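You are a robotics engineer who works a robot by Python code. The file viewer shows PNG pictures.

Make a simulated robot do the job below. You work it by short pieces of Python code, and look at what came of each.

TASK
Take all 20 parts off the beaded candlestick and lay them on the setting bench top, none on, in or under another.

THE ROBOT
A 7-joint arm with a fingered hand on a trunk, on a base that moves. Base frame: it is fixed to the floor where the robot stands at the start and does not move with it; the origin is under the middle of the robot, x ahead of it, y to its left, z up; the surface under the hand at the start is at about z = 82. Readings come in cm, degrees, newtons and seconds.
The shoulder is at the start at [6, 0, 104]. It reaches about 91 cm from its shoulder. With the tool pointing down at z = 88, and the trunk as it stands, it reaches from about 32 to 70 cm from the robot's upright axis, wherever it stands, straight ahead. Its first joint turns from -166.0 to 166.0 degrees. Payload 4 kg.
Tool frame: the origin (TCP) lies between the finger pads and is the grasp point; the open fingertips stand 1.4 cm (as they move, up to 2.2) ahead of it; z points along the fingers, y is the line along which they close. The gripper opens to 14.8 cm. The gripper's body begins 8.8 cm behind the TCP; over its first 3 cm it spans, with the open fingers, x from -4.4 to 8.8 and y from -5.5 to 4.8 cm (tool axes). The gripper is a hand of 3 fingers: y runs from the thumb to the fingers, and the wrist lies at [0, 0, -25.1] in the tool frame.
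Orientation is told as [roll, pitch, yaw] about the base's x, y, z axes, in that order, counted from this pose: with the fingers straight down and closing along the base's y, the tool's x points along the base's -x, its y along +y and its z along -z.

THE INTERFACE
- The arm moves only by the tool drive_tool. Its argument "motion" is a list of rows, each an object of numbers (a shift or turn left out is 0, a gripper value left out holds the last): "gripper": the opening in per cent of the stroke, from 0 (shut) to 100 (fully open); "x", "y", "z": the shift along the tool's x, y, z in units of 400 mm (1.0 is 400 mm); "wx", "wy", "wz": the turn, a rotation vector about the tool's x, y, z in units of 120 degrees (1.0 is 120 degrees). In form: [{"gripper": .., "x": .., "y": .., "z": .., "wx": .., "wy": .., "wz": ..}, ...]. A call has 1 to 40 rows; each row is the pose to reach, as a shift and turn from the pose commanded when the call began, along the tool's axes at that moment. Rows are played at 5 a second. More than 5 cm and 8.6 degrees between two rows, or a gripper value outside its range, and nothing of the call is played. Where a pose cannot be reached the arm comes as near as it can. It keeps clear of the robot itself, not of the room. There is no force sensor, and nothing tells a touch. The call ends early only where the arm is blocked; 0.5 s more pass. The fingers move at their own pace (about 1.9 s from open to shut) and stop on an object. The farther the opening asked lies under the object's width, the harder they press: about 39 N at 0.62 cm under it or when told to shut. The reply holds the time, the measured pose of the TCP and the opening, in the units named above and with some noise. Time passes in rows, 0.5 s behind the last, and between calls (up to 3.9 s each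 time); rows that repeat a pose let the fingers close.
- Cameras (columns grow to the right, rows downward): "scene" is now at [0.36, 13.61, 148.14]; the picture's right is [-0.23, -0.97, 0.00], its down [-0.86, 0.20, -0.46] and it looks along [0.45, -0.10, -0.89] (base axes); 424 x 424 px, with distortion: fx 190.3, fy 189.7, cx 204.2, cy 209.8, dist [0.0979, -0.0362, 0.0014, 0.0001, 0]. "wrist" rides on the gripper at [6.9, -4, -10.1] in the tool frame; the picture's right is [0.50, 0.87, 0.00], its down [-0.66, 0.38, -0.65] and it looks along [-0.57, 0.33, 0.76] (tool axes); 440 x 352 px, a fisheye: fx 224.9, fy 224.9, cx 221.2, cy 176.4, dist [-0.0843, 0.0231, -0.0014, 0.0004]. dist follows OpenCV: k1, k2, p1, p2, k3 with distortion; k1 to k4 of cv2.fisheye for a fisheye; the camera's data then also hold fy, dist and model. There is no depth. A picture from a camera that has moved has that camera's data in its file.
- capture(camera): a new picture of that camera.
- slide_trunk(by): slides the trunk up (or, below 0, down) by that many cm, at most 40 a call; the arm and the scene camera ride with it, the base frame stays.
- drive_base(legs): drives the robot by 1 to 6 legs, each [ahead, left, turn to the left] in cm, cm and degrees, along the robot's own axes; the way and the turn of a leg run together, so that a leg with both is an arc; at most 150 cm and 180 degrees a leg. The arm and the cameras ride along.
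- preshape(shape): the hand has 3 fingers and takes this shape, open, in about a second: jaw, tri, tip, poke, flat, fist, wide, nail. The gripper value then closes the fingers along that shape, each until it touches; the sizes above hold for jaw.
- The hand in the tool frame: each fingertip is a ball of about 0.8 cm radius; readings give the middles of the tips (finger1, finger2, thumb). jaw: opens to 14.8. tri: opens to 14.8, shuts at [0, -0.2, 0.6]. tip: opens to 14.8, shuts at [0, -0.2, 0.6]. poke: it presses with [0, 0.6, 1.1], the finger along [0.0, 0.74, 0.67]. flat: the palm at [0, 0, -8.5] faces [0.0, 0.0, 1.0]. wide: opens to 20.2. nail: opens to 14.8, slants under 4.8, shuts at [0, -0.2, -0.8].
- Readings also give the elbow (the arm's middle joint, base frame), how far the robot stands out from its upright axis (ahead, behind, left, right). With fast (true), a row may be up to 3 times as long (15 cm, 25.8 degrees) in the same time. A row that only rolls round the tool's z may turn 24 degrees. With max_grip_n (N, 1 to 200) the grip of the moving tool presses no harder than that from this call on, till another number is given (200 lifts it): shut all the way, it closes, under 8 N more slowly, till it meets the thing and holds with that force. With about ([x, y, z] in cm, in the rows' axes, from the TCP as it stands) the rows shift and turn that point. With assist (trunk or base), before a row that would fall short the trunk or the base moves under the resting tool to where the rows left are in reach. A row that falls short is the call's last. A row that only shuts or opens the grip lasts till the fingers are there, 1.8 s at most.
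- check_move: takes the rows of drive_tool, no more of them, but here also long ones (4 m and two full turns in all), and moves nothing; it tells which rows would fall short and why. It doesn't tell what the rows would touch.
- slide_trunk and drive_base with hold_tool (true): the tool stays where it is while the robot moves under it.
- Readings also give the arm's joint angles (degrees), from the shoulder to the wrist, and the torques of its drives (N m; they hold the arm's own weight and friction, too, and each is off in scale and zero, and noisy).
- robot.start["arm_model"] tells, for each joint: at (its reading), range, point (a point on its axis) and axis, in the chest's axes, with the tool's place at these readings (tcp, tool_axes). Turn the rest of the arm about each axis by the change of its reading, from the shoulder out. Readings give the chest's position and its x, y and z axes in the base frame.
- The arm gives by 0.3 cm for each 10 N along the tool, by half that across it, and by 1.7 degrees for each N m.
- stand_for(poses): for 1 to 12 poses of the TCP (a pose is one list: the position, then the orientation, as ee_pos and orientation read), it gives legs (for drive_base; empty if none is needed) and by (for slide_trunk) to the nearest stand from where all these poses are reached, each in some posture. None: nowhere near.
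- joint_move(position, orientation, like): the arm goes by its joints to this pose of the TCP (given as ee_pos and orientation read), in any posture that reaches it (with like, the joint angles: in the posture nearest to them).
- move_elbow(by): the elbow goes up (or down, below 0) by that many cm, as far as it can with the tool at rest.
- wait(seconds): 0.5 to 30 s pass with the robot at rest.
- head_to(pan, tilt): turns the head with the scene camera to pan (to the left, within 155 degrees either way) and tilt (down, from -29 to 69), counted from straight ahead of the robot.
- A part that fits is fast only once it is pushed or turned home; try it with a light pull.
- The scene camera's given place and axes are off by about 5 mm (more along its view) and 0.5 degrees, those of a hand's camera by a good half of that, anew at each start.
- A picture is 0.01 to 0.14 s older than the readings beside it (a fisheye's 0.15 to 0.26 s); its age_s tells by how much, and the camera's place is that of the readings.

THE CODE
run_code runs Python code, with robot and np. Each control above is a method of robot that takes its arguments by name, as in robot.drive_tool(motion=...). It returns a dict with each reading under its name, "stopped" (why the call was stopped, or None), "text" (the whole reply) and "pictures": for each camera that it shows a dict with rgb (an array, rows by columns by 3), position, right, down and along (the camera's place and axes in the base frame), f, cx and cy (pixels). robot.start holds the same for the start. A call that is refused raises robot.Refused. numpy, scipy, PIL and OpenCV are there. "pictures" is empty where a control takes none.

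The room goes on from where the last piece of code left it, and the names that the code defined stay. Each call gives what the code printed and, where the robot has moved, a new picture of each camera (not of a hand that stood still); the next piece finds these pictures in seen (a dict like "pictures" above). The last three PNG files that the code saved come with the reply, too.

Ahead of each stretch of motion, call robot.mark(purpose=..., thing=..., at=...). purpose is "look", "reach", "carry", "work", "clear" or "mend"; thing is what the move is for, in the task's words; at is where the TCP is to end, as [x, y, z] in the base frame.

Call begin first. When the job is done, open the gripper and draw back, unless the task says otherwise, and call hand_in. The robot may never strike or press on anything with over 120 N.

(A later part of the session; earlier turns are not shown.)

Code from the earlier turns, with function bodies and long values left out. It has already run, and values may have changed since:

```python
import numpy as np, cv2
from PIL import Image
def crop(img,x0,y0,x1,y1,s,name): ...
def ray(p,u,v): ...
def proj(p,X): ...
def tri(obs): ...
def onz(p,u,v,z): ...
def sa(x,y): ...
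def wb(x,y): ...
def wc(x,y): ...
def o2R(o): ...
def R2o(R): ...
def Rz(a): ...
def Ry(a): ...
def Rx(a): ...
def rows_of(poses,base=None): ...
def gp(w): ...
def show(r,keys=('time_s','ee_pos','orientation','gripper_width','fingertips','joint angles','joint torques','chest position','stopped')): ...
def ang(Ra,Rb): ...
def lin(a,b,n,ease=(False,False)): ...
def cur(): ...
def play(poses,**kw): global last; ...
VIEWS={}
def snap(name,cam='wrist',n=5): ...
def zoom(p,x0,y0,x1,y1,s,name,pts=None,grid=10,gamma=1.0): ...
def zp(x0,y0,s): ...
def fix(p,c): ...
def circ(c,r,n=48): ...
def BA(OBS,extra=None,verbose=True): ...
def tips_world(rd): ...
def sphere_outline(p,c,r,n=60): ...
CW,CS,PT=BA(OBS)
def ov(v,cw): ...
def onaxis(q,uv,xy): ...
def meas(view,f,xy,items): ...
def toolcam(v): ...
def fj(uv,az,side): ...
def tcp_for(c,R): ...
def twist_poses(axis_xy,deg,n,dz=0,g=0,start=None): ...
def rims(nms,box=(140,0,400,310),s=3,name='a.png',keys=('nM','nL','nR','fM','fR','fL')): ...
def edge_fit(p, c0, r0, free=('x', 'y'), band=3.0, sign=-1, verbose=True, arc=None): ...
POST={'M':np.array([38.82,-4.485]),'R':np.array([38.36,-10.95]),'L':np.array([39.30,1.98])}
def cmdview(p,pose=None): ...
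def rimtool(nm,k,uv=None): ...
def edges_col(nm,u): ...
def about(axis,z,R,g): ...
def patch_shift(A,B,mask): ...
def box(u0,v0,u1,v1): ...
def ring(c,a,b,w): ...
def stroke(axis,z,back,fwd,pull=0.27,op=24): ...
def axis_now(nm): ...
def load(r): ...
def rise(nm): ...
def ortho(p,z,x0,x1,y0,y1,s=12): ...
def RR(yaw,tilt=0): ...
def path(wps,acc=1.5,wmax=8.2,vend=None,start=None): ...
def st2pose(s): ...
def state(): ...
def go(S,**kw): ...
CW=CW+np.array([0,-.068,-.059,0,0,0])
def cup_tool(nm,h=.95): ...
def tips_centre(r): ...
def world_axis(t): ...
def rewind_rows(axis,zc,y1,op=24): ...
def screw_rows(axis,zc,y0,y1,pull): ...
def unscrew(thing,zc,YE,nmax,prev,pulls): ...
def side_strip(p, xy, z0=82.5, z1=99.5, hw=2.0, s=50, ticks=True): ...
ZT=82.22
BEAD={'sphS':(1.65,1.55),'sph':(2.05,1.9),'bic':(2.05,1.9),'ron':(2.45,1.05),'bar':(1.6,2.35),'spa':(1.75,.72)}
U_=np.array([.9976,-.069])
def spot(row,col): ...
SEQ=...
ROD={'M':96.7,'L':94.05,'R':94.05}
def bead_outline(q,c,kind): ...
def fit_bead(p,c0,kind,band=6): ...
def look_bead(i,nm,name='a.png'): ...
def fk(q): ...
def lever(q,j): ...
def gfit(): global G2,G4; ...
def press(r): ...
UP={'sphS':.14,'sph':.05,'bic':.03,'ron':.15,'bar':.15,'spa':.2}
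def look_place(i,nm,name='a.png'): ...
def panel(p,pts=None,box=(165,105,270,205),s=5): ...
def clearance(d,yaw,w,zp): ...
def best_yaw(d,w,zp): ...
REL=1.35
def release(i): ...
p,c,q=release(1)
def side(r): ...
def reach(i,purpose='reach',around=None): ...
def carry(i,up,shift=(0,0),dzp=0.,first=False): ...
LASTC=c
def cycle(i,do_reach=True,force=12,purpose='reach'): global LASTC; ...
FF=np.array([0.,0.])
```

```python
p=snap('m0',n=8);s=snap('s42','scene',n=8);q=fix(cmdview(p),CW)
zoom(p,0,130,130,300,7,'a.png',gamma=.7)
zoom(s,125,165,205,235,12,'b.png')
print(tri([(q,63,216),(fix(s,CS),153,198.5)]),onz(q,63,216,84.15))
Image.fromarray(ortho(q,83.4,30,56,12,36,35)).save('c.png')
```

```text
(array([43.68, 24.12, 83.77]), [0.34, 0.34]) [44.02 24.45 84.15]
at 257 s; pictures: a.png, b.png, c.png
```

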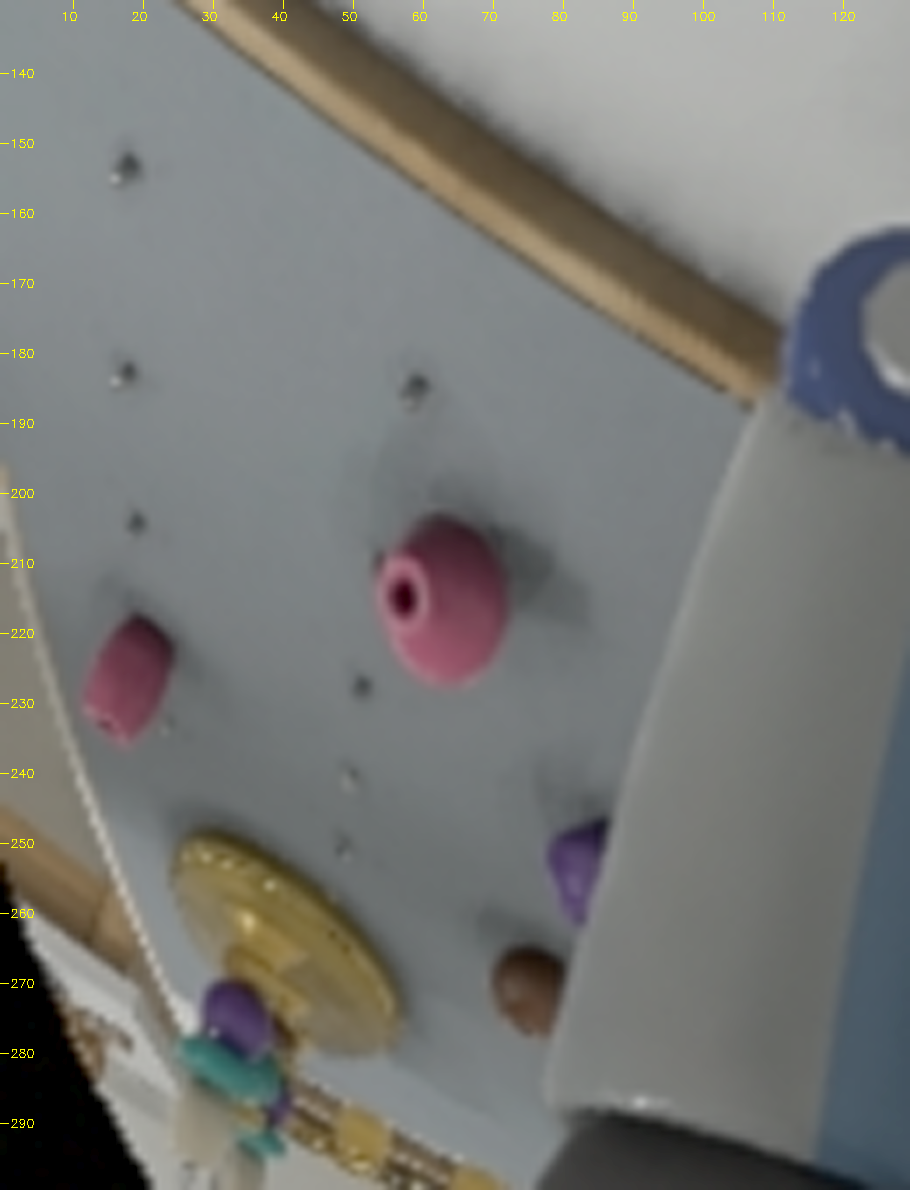

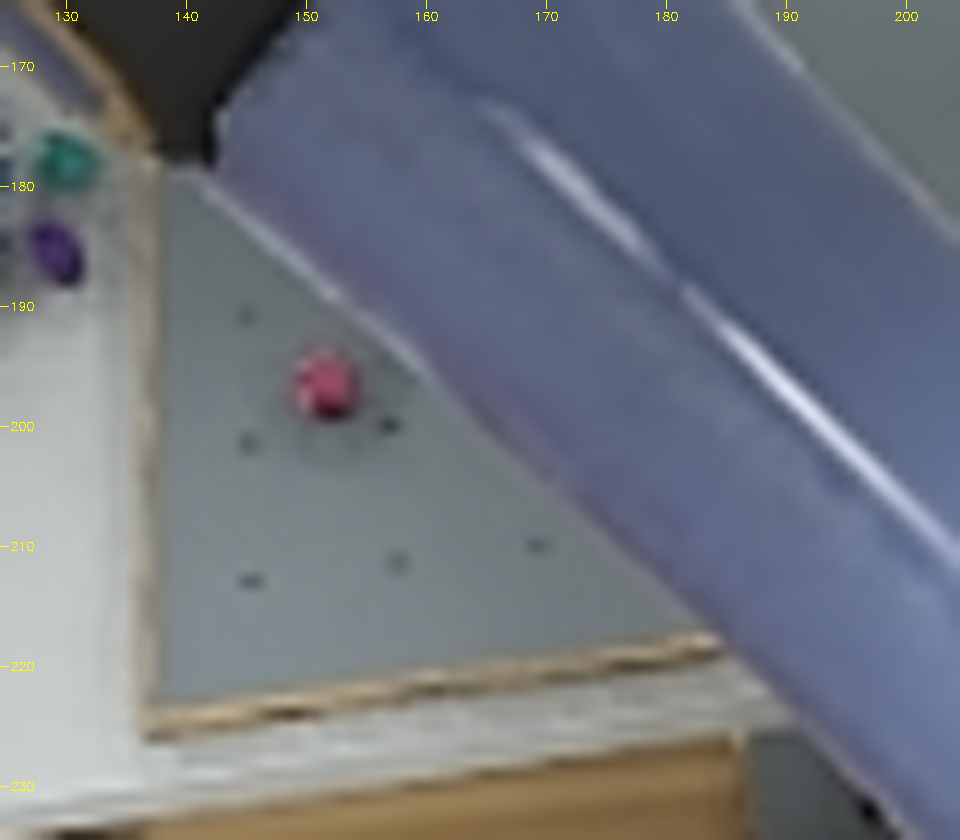

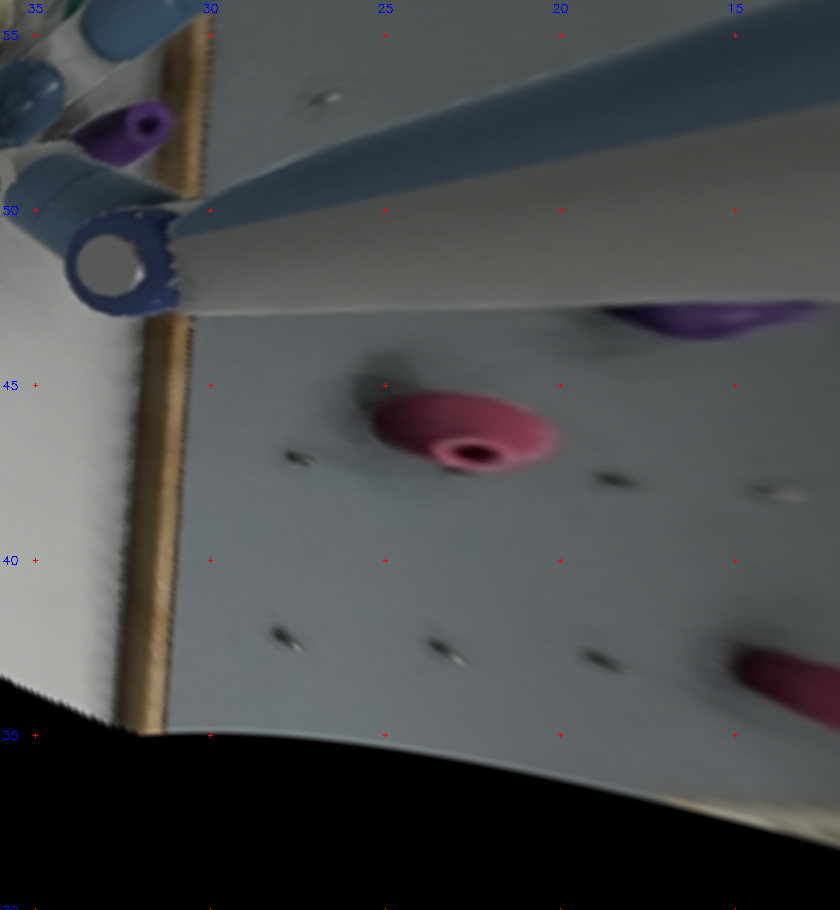

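```python
X,_=tri([(q,63,215),(fix(s,CS),151.7,196.6)]);print(X,onz(q,63,215,84.2),onz(fix(s,CS),151.7,196.6,84.2))
xy=np.array([44.25,24.55]);s_=state()
ps,S=path([(s_[:3]+[0,0,2],s_[3],0,0,1,0),(s_[:3]+[0,0,5.5],s_[3],0,5,2,2.2),([*xy,88.5],-104,0,gp(4.1),4,2),([*xy,84.9],-104,0,gp(4.1),1.2,0)],vend=.15,acc=1.2)
robot.mark(purpose='mend',thing='pink bicone bead',at=[44.3,24.5,84.7])
r=go(list(S)+[S[-1]]);show(r)
p=snap('m1');q1=fix(cmdview(p),CW);zoom(p,130,70,310,240,6,'a.png',[(*u,(0,255,0)) for u in sphere_outline(q1,[*xy,84.2],1.0,30)],gamma=.8)
```

```text
[44.02 24.56 84.13] [44.03 24.73 84.2 ] [44.01 24.54 84.2 ]
t 259.6 pos [44.22, 24.62, 85.42] err [-0.12  0.11 -0.03] ori [0.1, 0.2, -104.1] aerr 0.25 w 4.15 stopped None
time_s: 259.6 | ee_pos: [44.22, 24.62, 85.42] | orientation: [0.1, 0.2, -104.1] | gripper_width: 4.15 | fingertips: [[2.46, 1.4, 0.61], [-2.4, 1.42, 0.47], [0.03, -2.89, 0.54]] | joint angles: [-38.1, 30.6, -6.9, 105.6, 5.1, 43.9, 42.6] | joint torques: [-0.03, -14.58, -0.68, -5.04, 0.09, -0.11, 0.05] | chest position: [-0.04, -0.04, 104.01] | stopped: None
at 260 s; pictures: scene, wrist, a.png
```

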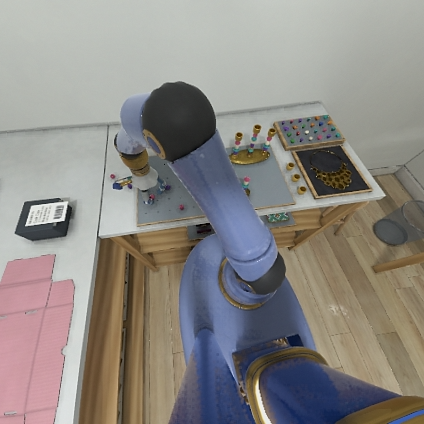

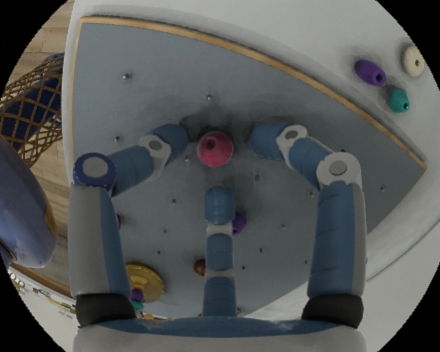

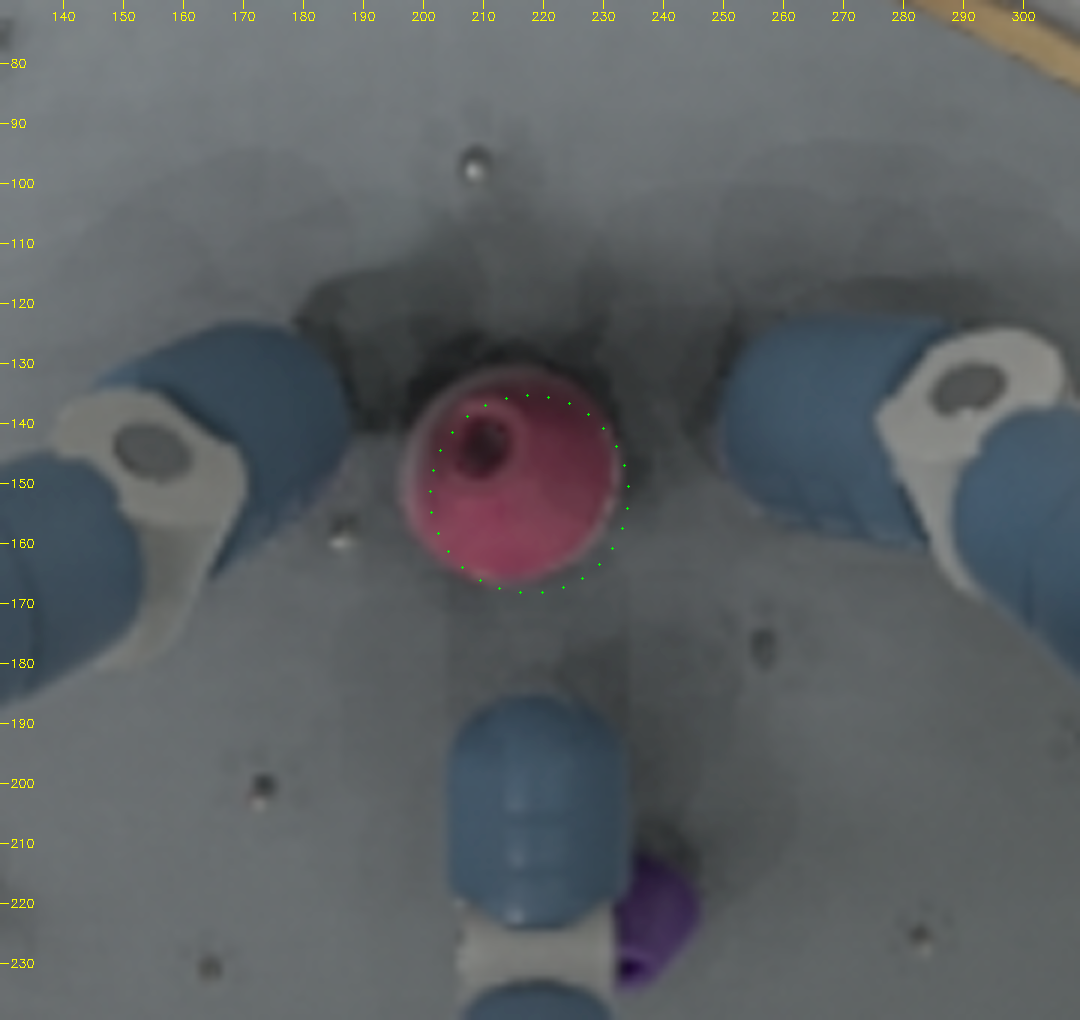

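```python
X,e=tri([(q,63,215),(fix(s,CS),151.7,196.6),(q1,214.5,148.7)]);print(X,e,onz(q1,214.5,148.7,84.1))
c=onz(q1,214.5,148.7,84.1)
s_=state();s_[:2]=c[:2];s1=s_.copy();s1[2]=84.35;s2=s_.copy();s2[2]=84.0;s2[5]=gp(3.4);s3=s2.copy();s3[5]=0
r=go([s1,s2,s2,s3],max_grip_n=6);show(r);print(press(r))
pan=[panel(snap('m2'))]
robot.mark(purpose='mend',thing='pink bicone bead',at=[*spot(4,'B').round(1),83.6])
r=go([s3+np.r_[0,0,d,0,0,0] for d in(.3,.9,1.5)]);show(r);pan.append(panel(snap('m3')))
Image.fromarray(np.hstack(pan)).save('a.png')
```

```text
[44.03 24.6  84.11] [0.03, 0.05, 0.05] [44.02 24.65 84.1 ]
t 261.6 pos [44.1, 24.5, 84.64] err [-0.01 -0.11  0.09] ori [0.2, 0.2, -104.1] aerr 0.3 w 1.84 stopped None
time_s: 261.6 | ee_pos: [44.1, 24.5, 84.64] | orientation: [0.2, 0.2, -104.1] | gripper_width: 1.84 | fingertips: [[1.6, 0.89, 0.57], [-1.18, 0.79, 0.67], [-0.03, -1.96, 0.55]] | joint angles: [-38.1, 31.5, -6.7, 105.9, 5.2, 42.6, 42.6] | joint torques: [-0.67, -14.66, -0.36, -4.97, 0.16, -0.04, 0.09] | chest position: [-0.05, -0.06, 104.01] | stopped: None
(np.float64(1.1), np.float64(-1.0))
t 262.5 pos [44.0, 24.64, 86.02] err [-0.11  0.03 -0.03] ori [0.2, 0.3, -104.1] aerr 0.37 w 1.75 stopped None
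time_s: 262.5 | ee_pos: [44.0, 24.64, 86.02] | orientation: [0.2, 0.3, -104.1] | gripper_width: 1.75 | fingertips: [[1.53, 0.91, 0.49], [-1.09, 0.6, 0.55], [-0.01, -1.71, 0.61]] | joint angles: [-38.4, 29.8, -6.9, 105.6, 5.0, 44.5, 43.0] | joint torques: [-0.02, -14.01, -0.65, -5.26, 0.03, 0.07, 0.08] | chest position: [-0.06, -0.05, 104.01] | stopped: None
at 263 s; pictures: scene, wrist, a.png
```

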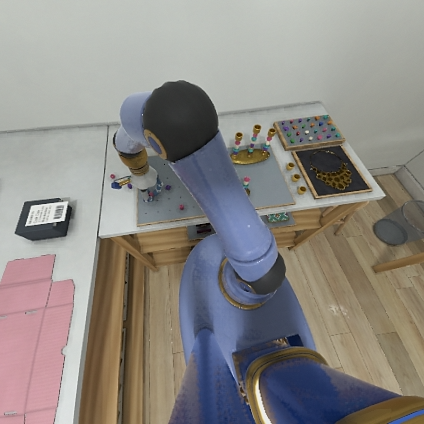

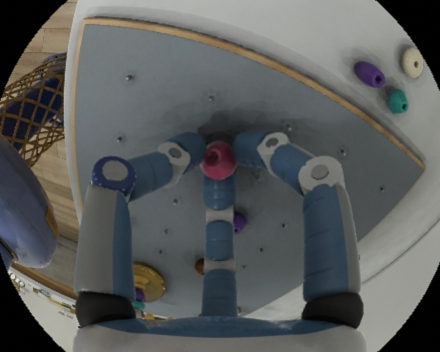

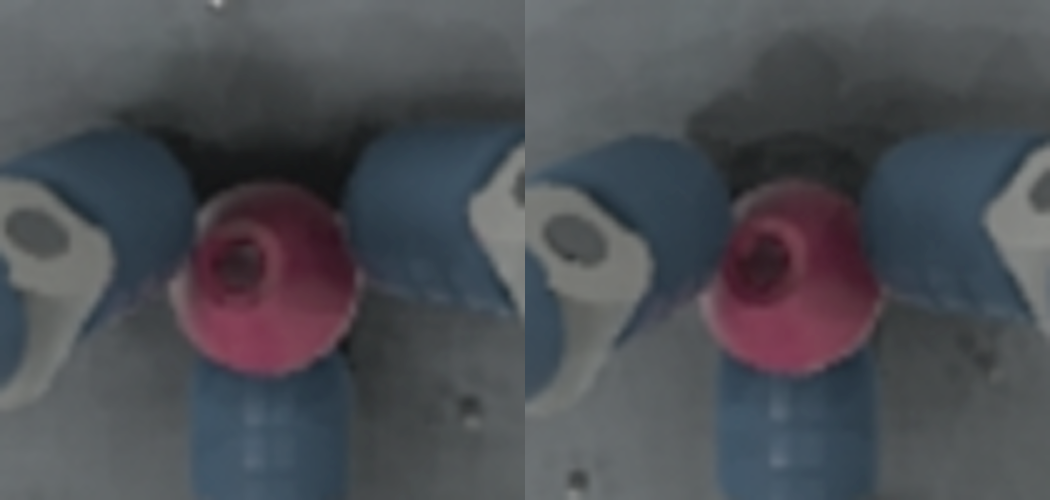

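```python
d=spot(4,'B')-.3*U_;zp=ZT+.8;PY,cl=best_yaw(d,2.05+REL,zp);print(PY,cl)
ps,S=path([([47.5,34.5,86.5],-92,0,0,3,4),([*d,86.3],PY,0,0,2.5,1.5),([*d,zp+.9],PY,0,0,1.2,0),([*d,zp],PY,0,0,.45,0)],vend=.12,acc=1.0)
r=go(list(S)+[S[-1]]);print(press(r));pan=[panel(snap('p4'))]
if r['gripper_width']>1.2:
    p,c,q=release(4);LASTC=c;pan.append(panel(p))
Image.fromarray(np.hstack(pan)).save('a.png')
```

```text
-70.0 0.8094545090572314
t 265.0 pos [51.48, 36.99, 83.44] err [-0.17 -0.08 -0.13] ori [0.0, 0.2, -70.2] aerr 0.28 w 1.78 stopped None
(np.float64(-0.7), np.float64(0.1))
t 266.2 pos [51.46, 36.97, 83.48] err [-0.19 -0.1  -0.09] ori [0.0, 0.2, -70.2] aerr 0.28 w 3.38 stopped None
  lies at [51.63 36.99 83.17] off [ 0.08 -0.06]
at 266 s; pictures: scene, wrist, a.png
```

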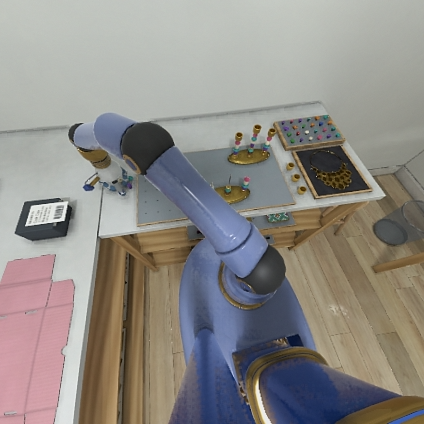

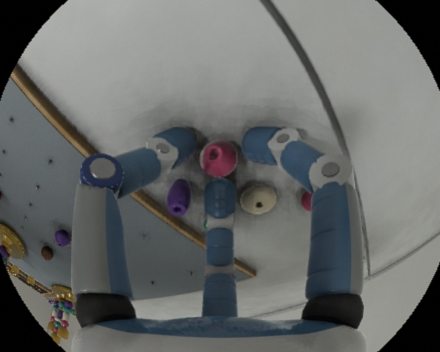

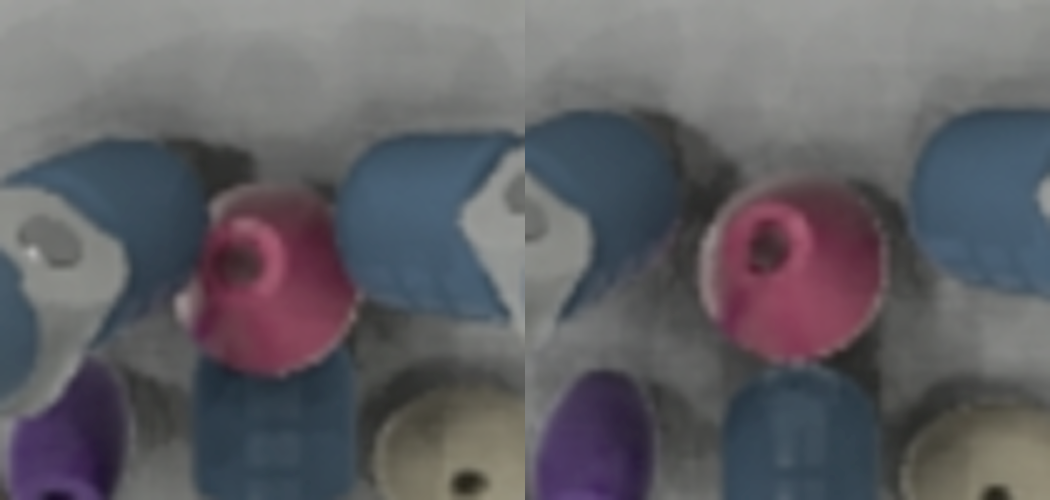

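```python
UP.update(sph=-.25,bic=-.33,ron=-.05,bar=0.,spa=-.05)
def pick(i,force=10,do_reach=True,purpose='reach'):
    global LASTC
    post,name,kind,zb,sp=SEQ[i];d,h=BEAD[kind];pan=[]
    if do_reach: reach(i,purpose,LASTC)
    LASTC=None
    p=snap(f'b{i}');c,q=fit_bead(p,[*POST[post],zb],kind);off=c[:2]-state()[:2];print(name,'at',c.round(2),'off',off.round(2))
    pan.append(panel(p,[(*u,(0,255,0)) for u in bead_outline(q,c,kind)[::2]]))
    def out():
        while len(pan)<3: pan.append(np.zeros_like(pan[0]))
        Image.fromarray(np.hstack(pan)).save('pick.png')
    if np.linalg.norm(off)>.45: out();print('LARGE OFFSET');return False
    s=state();S=[]
    if np.linalg.norm(off)>.22: s[:2]+=off*.6;S.append(s.copy())
    POST[post]=POST[post]+off*.4
    s[5]=0;r=go(S+[s,s],max_grip_n=force);w=r['gripper_width'];F=side(r)
    print('  tips',r['fingertips'],'side',F.round(1),'press',press(r));pan.append(panel(snap(f'g{i}')))
    if not d-.8<w<d+.25: out();print('GRIP?',w);return False
    robot.mark(purpose='carry',thing=name,at=[*spot(*sp).round(1),83.6])
    xy=s[:2]-.05*F;zoff=ROD[post]+h/2+max(UP[kind],0)+.7
    ps,S=path([([*xy,s[2]+.3],s[3],0,0,.35,0),([*xy,zoff],s[3],0,0,1.0,0)],vend=.5,acc=.5)
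    r=go(S);print('  rows',len(S),'tips',r['fingertips'],'press',press(r));pan.append(panel(snap(f'h{i}')));out()
    return r['gripper_width']>w-.3
def place(i,up=None):
    global LASTC
    post,name,kind,zb,sp=SEQ[i];d_,h=BEAD[kind];s=state();xy=s[:2];up=UP[kind] if up is None else up
    zp=ZT+max(h/2+up,.78);d=spot(*sp);PY,cl=best_yaw(d,d_+REL,zp)
    y1={'L':7.,'M':5.,'R':-2.}[post];z1={'L':s[2]+.3,'M':s[2]+.3,'R':99.}[post];f=(y1-xy[1])/(d[1]-xy[1])
    w=[([*(xy+(d-xy)*f),z1],s[3]+(PY-s[3])*f,0,0,4.5,3),([*d,zp+6],PY,0,0,4.6,3.6),([*d,zp+.9],PY,0,0,2.2,0),([*d,zp],PY,0,0,.45,0)]
    if post=='R':
        f2=(6-xy[1])/(d[1]-xy[1])
        w=[([*xy,99.2],s[3],0,0,2,2.2),([*(xy+(d-xy)*f2),98.6],s[3]+(PY-s[3])*f2,0,0,4.5,3)]+w[1:]
    ps,S=path(w,vend=.12,acc=1.2)
    robot.mark(purpose='carry',thing=name,at=[*d.round(1),round(zp+.55,1)])
    r=go(list(S)+[S[-1]]);print('  yaw',PY,'clear',round(cl,2),'rows',len(S)+1,'press',press(r),'tips',r['fingertips'])
    pan=[panel(snap(f'p{i}'))]
    if r['gripper_width']<d_-.9: Image.fromarray(pan[0]).save('place.png');print('LOST');return False
    p,c,q=release(i);LASTC=c
    pan+=[panel(p,[(*u,(0,255,0)) for u in bead_outline(q,c,kind)[::2]]),zoom(p,40,10,400,343,1.5,None,grid=0)[:500]]
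    Image.fromarray(np.hstack(pan)).save('place.png');return True
print(pick(5))
```

```text
t 271.0 pos [38.48, -4.35, 89.4] err [-0.08  0.13  0.03] ori [0.2, 0.0, -93.9] aerr 0.22 w 3.1 stopped None
gold spacer at [38.55 -4.59 88.87] off [ 0.08 -0.14]
t 272.4 pos [38.45, -4.35, 89.42] err [-0.11  0.13  0.05] ori [0.2, 0.0, -93.9] aerr 0.22 w 1.45 stopped None
  tips [[1.13, 0.68, 0.51], [-1.35, 0.86, 0.52], [-0.01, -1.3, 0.62]] side [ 0.7 -0.1] press (np.float64(-1.6), np.float64(-3.0))
t 275.1 pos [38.38, -4.56, 98.25] err [-0.15 -0.09 -0.06] ori [0.3, 0.0, -93.9] aerr 0.32 w 1.29 stopped None
  rows 11 tips [[1.13, 0.68, 0.51], [-1.37, 0.75, 0.55], [-0.01, -1.3, 0.62]] press (np.float64(0.5), np.float64(-0.0))
True
at 275 s; pictures: scene, wrist, pick.png
```

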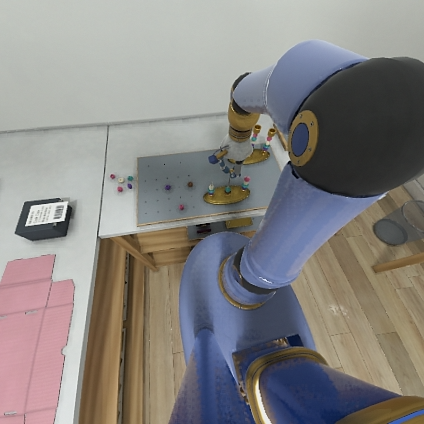

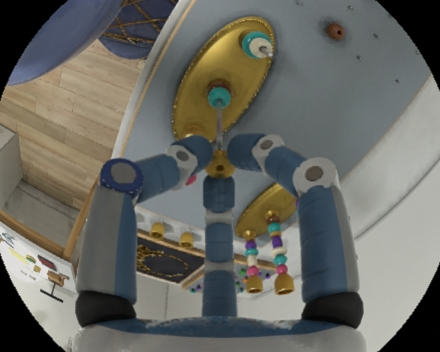

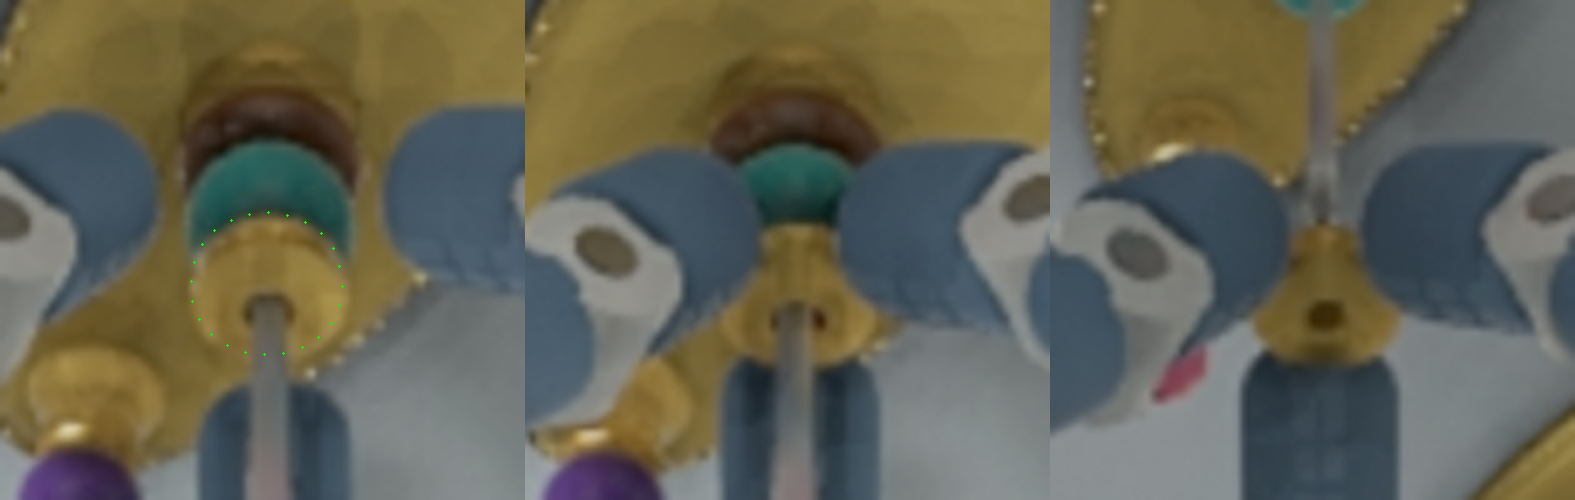

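```python
print(place(5))
p=VIEWS['g5'];q=fix(cmdview(p),CW)
pts=[(*u,(255,0,0)) for u in proj(q,[[38.55,-4.55,z] for z in(95,96,96.5,97,97.5,98)])]
zoom(p,160,220,280,352,7,'a.png',pts,gamma=.8)
```

```text
t 278.9 pos [52.1, 41.13, 83.57] err [-0.12  0.21  0.02] ori [0.1, 0.0, -79.1] aerr 0.14 w 1.39 stopped None
  yaw -79.0 clear 1.02 rows 18 press (np.float64(-0.0), np.float64(0.9)) tips [[1.13, 0.68, 0.51], [-1.42, 0.81, 0.58], [-0.03, -1.26, 0.47]]
t 280.2 pos [52.1, 41.13, 83.59] err [-0.12  0.21  0.04] ori [0.2, 0.0, -79.1] aerr 0.22 w 3.11 stopped None
  lies at [52.68 40.86 82.58] off [ 0.56 -0.06]
True
at 280 s; pictures: scene, wrist, place.png, a.png
```

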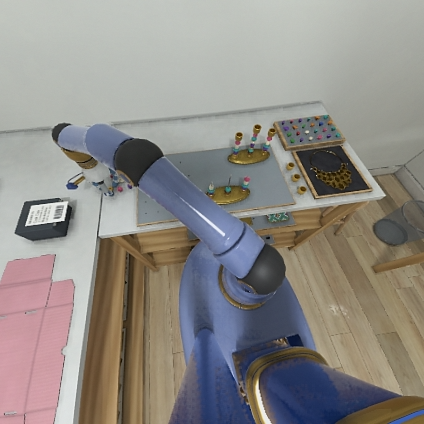

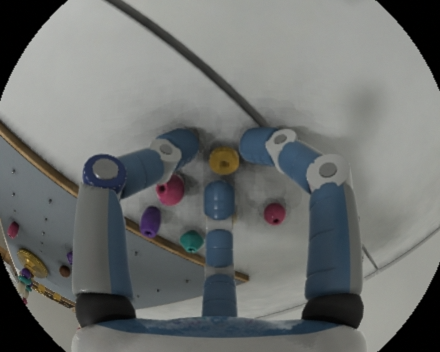

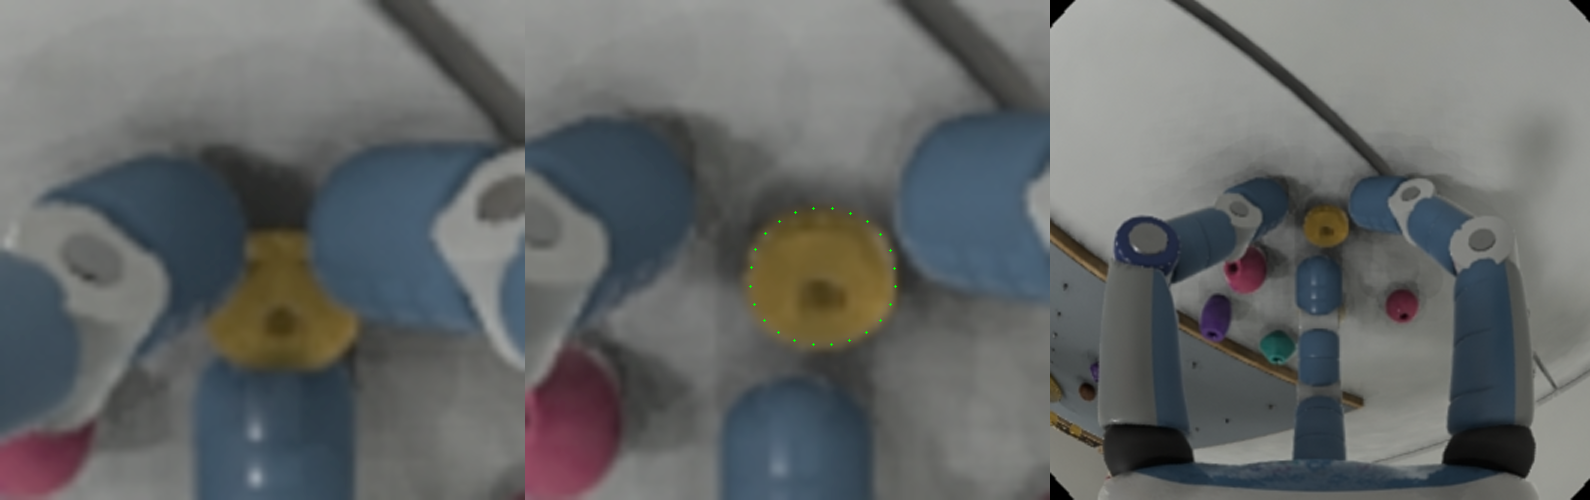

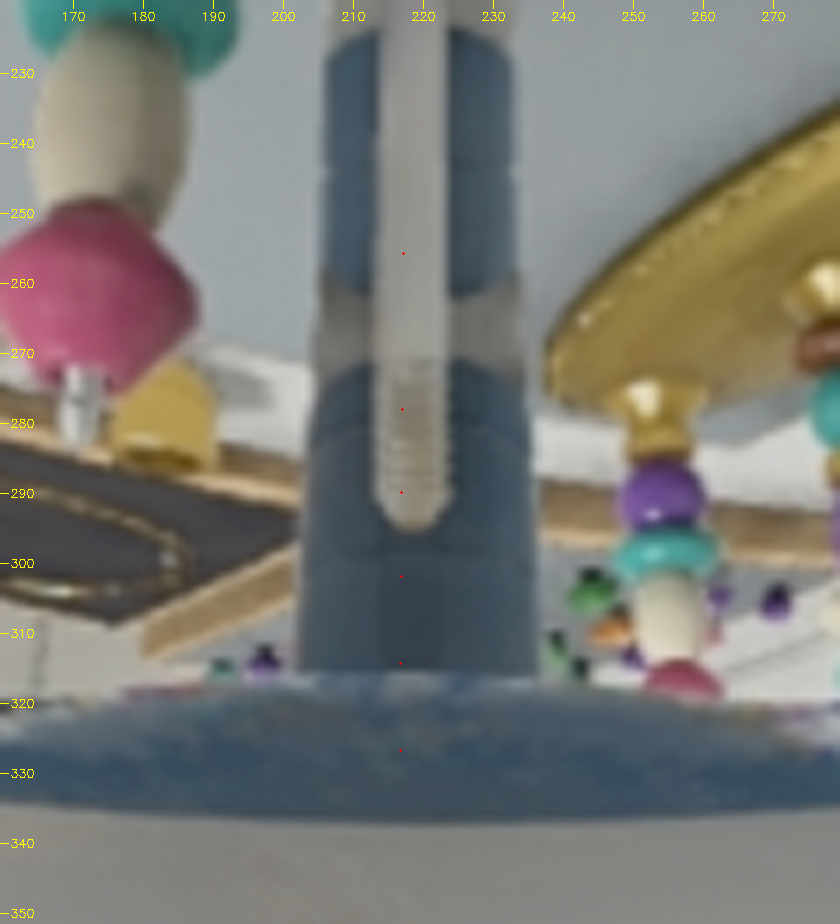

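```python
UP['sph']=.22
r=reach(6,'reach',LASTC);LASTC=None;print(press(r))
p=snap('b6');c,q=fit_bead(p,[*POST['M'],87.55],'sph');print(c,c[:2]-state()[:2])
s=state();s[2]-=.2
r=go([s,s]);print(press(r),r['joint torques'])
p=snap('b6');q=fix(cmdview(p),CW)
zoom(p,150,100,290,352,4,'a.png',[(*u,(0,255,0)) for u in bead_outline(q,c,'sph')[::2]],gamma=.8)
```

```text
t 285.1 pos [38.73, -4.61, 88.38] err [ 0.13 -0.08  0.06] ori [0.1, 0.0, -94.0] aerr 0.1 w 3.38 stopped None
(np.float64(-0.7), np.float64(0.2))
[38.398 -4.388 87.55 ] [-0.1   0.12]
t 285.6 pos [38.64, -4.56, 88.19] err [ 0.04 -0.03  0.07] ori [0.1, 0.0, -94.0] aerr 0.1 w 3.38 stopped None
(np.float64(0.8), np.float64(-0.8)) [-0.5, -9.11, -0.41, -4.54, 0.01, -0.03, 0.1]
at 286 s; pictures: scene, wrist, a.png
```

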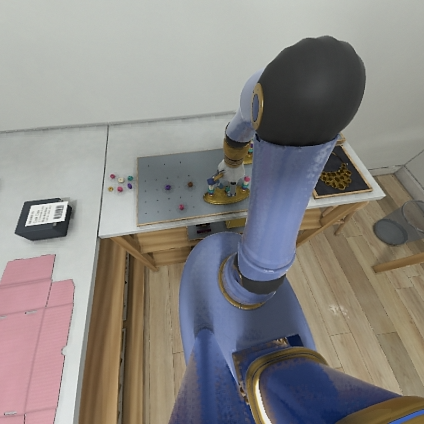

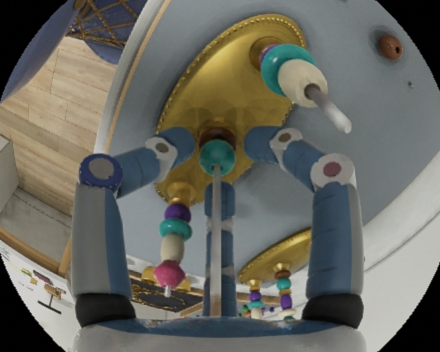

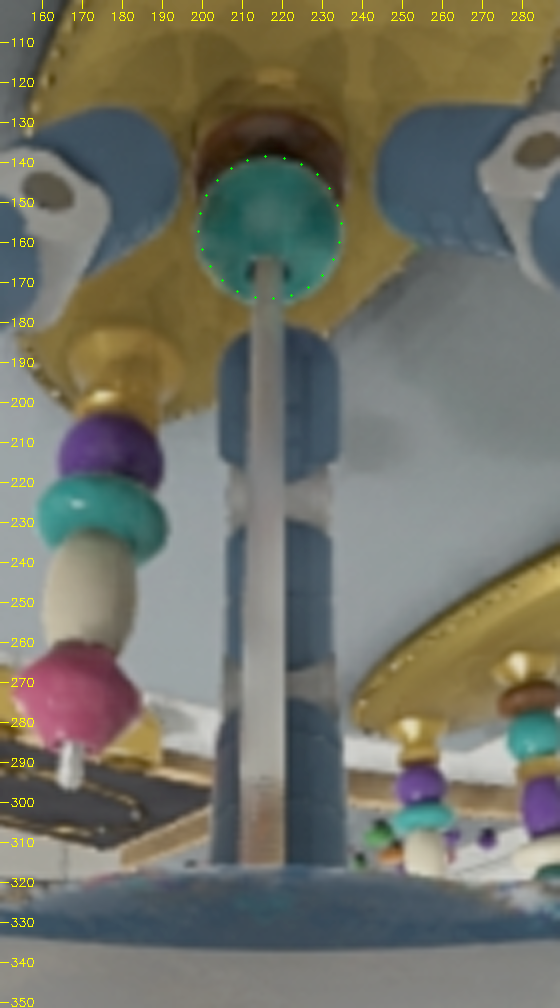

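```python
s=state();s[2]-=.2;s[:2]+=[-.05,.06]
r=go([s,s]);print(press(r),r['joint torques'],state())
```

```text
t 286.3 pos [38.56, -4.46, 87.98] err [0.01 0.01 0.06] ori [0.2, 0.0, -94.0] aerr 0.2 w 3.38 stopped None
(np.float64(1.1), np.float64(0.1)) [-0.21, -8.99, -0.34, -4.31, 0.13, -0.08, 0.03] [ 38.448       -4.448       87.37       -94.           0.
  22.63513514]
at 286 s; pictures: scene, wrist
```

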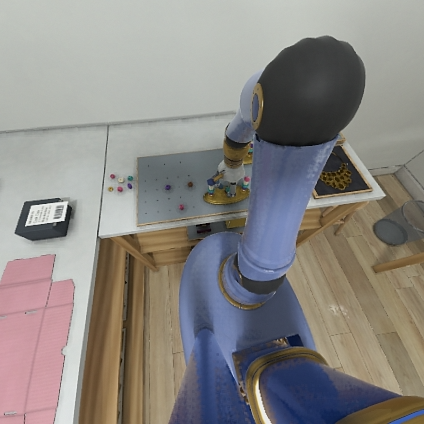

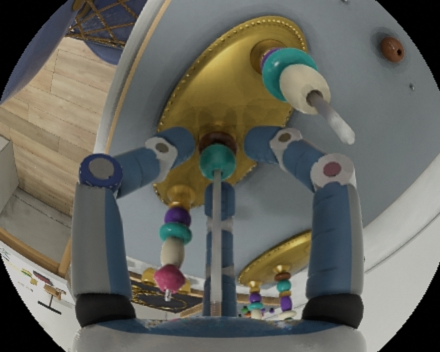

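```python
UP['sph']=-.18
print(pick(6,do_reach=False))
```

```text
teal ball bead at [38.42 -4.49 87.55] off [-0.03 -0.04]
t 287.7 pos [38.57, -4.49, 87.96] err [ 0.02 -0.02  0.04] ori [0.2, 0.0, -94.0] aerr 0.2 w 1.9 stopped None
  tips [[1.25, 0.69, 0.46], [-1.24, 0.75, 0.58], [-0.02, -1.69, 0.48]] side [-0.6  0.6] press (np.float64(0.1), np.float64(0.6))
t 290.8 pos [38.43, -4.53, 99.09] err [-0.15 -0.03  0.19] ori [0.2, 0.0, -94.0] aerr 0.2 w 1.85 stopped None
  rows 13 tips [[1.37, 0.79, 0.53], [-1.32, 0.69, 0.64], [0.0, -1.82, 0.52]] press (np.float64(0.6), np.float64(-0.4))
True
at 291 s; pictures: scene, wrist, pick.png
```

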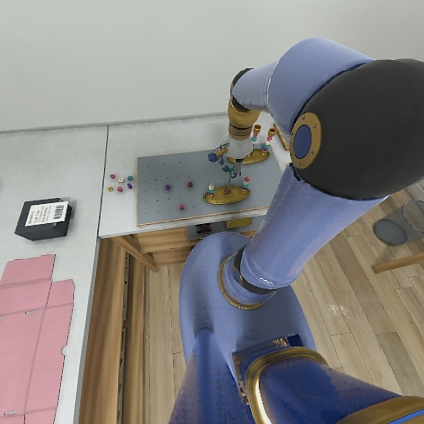

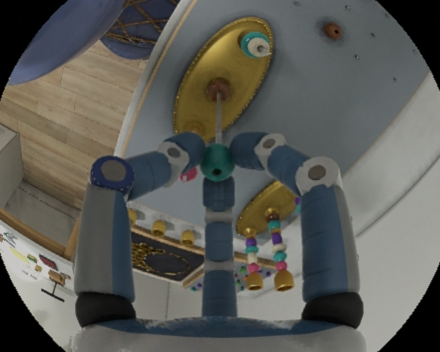

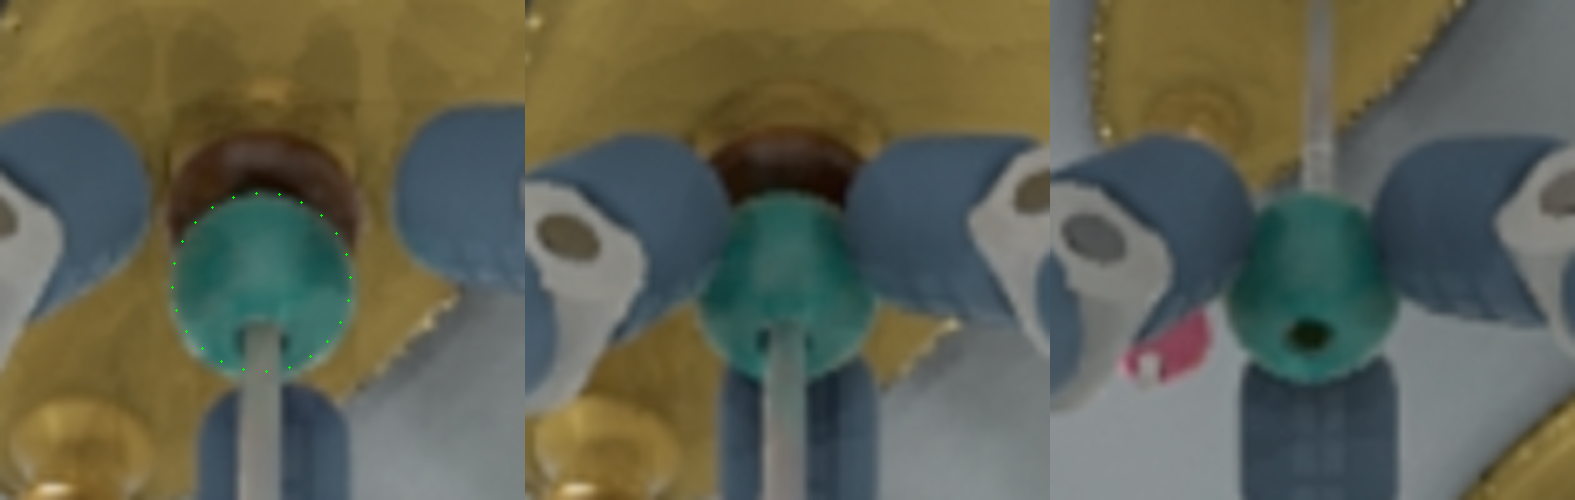

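```python
if place(6): print(pick(7))
```

```text
t 294.2 pos [47.52, 33.45, 83.61] err [0.03 0.   0.06] ori [-0.1, 0.0, -70.2] aerr 0.22 w 1.75 stopped None
  yaw -70.0 clear 0.9 rows 17 press (np.float64(-0.2), np.float64(0.6)) tips [[1.4, 0.74, 0.53], [-1.32, 0.69, 0.64], [0.0, -1.73, 0.65]]
t 295.4 pos [47.53, 33.44, 83.64] err [ 0.04 -0.01  0.09] ori [0.0, 0.0, -70.2] aerr 0.2 w 3.3 stopped None
  lies at [47.29 33.29 83.17] off [-0.1  -0.14]
t 299.1 pos [38.6, 1.78, 91.09] err [-0.29 -0.24  0.11] ori [0.0, -0.1, -94.0] aerr 0.1 w 2.97 stopped None
white barrel bead at [38.97  2.44 90.43] off [0.18 0.4 ]
t 300.7 pos [38.68, 2.08, 91.05] err [-0.32 -0.18  0.07] ori [0.1, -0.1, -94.0] aerr 0.14 w 1.18 stopped None
  tips [[1.19, 0.72, 0.6], [-1.17, 0.62, 0.55], [0.05, -1.29, 0.48]] side [-0.   0.2] press (np.float64(1.0), np.float64(1.1))
t 302.5 pos [38.86, 2.17, 96.64] err [-0.14 -0.08  0.17] ori [0.1, -0.1, -94.0] aerr 0.14 w 1.19 stopped None
  rows 7 tips [[1.22, 0.63, 0.63], [-1.17, 0.62, 0.55], [0.05, -1.25, 0.65]] press (np.float64(1.5), np.float64(-1.4))
True
at 303 s; pictures: scene, wrist, place.png, pick.png
```

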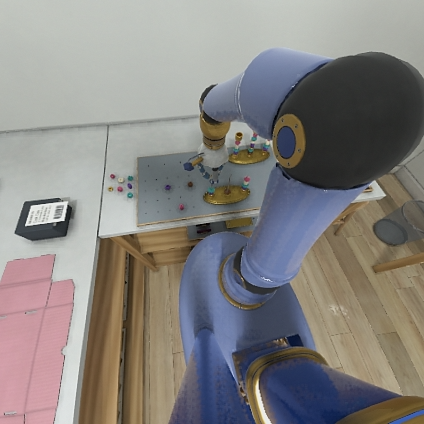

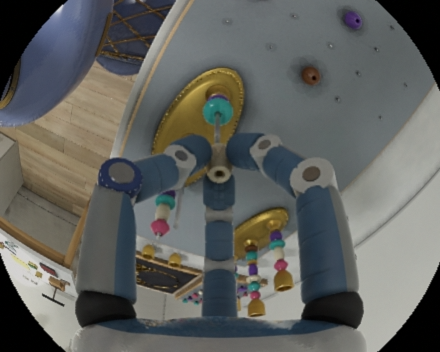

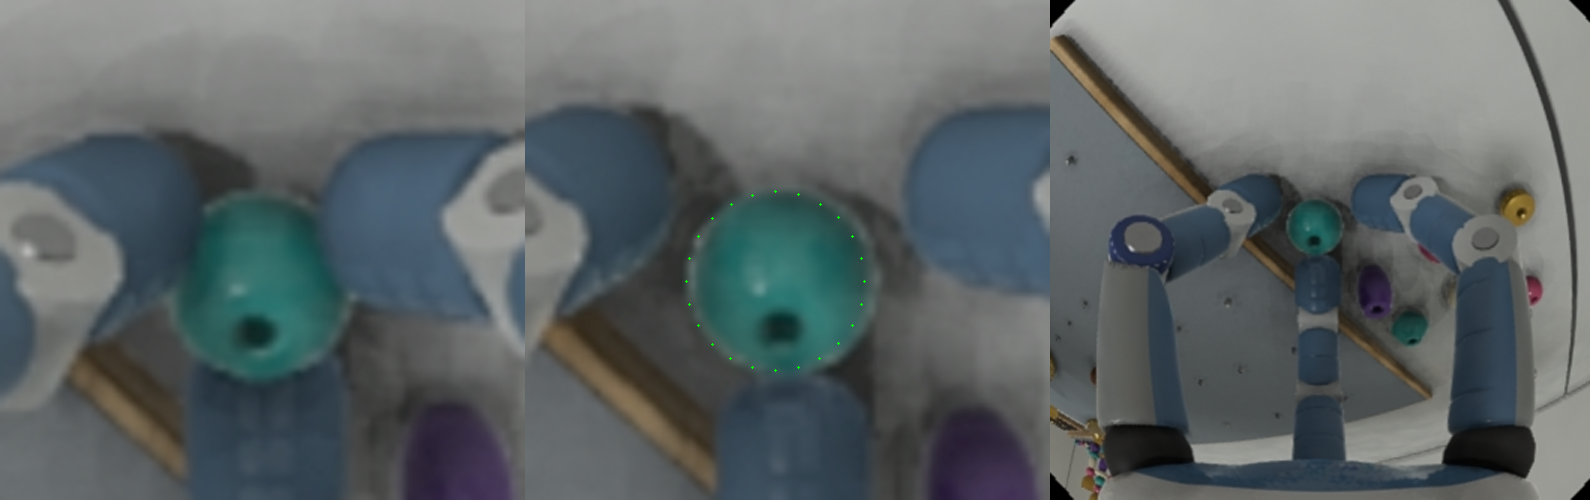

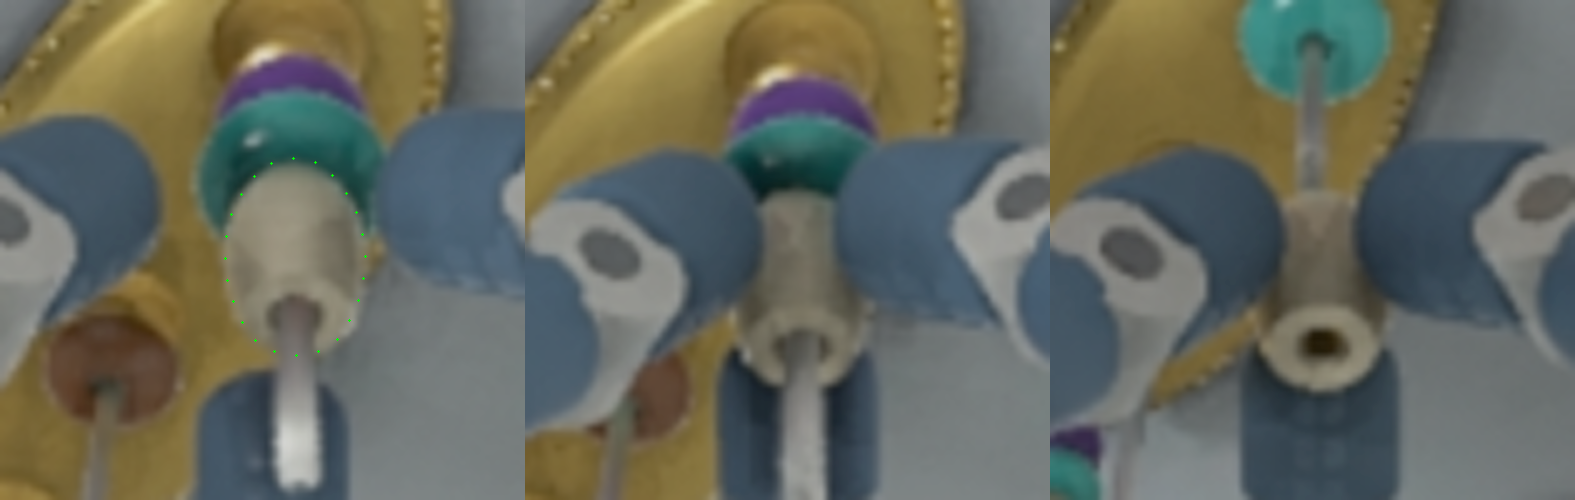

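```python
POST['L']=np.array([38.85,2.1])
if place(7): print(pick(8))
```

```text
t 306.1 pos [47.54, 37.3, 83.99] err [-0.22 -0.02  0.05] ori [0.3, 0.0, -82.3] aerr 0.42 w 1.18 stopped None
  yaw -82.0 clear 0.86 rows 16 press (np.float64(1.1), np.float64(-0.4)) tips [[1.17, 0.77, 0.57], [-1.17, 0.62, 0.55], [-0.04, -1.33, 0.5]]
t 307.4 pos [47.54, 37.29, 84.01] err [-0.22 -0.03  0.07] ori [0.3, 0.0, -82.3] aerr 0.42 w 2.93 stopped None
  lies at [47.82 37.3  83.4 ] off [ 0.16 -0.02]
t 311.5 pos [38.94, 2.05, 89.11] err [-0.01 -0.02 -0.12] ori [0.0, 0.0, -93.9] aerr 0.1 w 3.67 stopped None
teal disc bead at [38.95  1.96 88.73] off [ 0.1  -0.14]
t 313.1 pos [38.93, 2.05, 89.13] err [-0.02 -0.02 -0.1 ] ori [0.1, 0.0, -93.9] aerr 0.14 w 2.18 stopped None
  tips [[1.44, 0.92, 0.64], [-1.57, 1.09, 0.46], [-0.03, -1.79, 0.56]] side [ 0.2 -0.4] press (np.float64(-0.9), np.float64(-1.4))
t 315.2 pos [39.07, 2.16, 95.74] err [ 0.13  0.07 -0.09] ori [0.1, 0.0, -93.9] aerr 0.14 w 2.22 stopped None
  rows 8 tips [[1.44, 0.92, 0.64], [-1.57, 1.09, 0.46], [-0.03, -1.79, 0.56]] press (np.float64(0.9), np.float64(-0.4))
True
at 315 s; pictures: scene, wrist, place.png, pick.png
```

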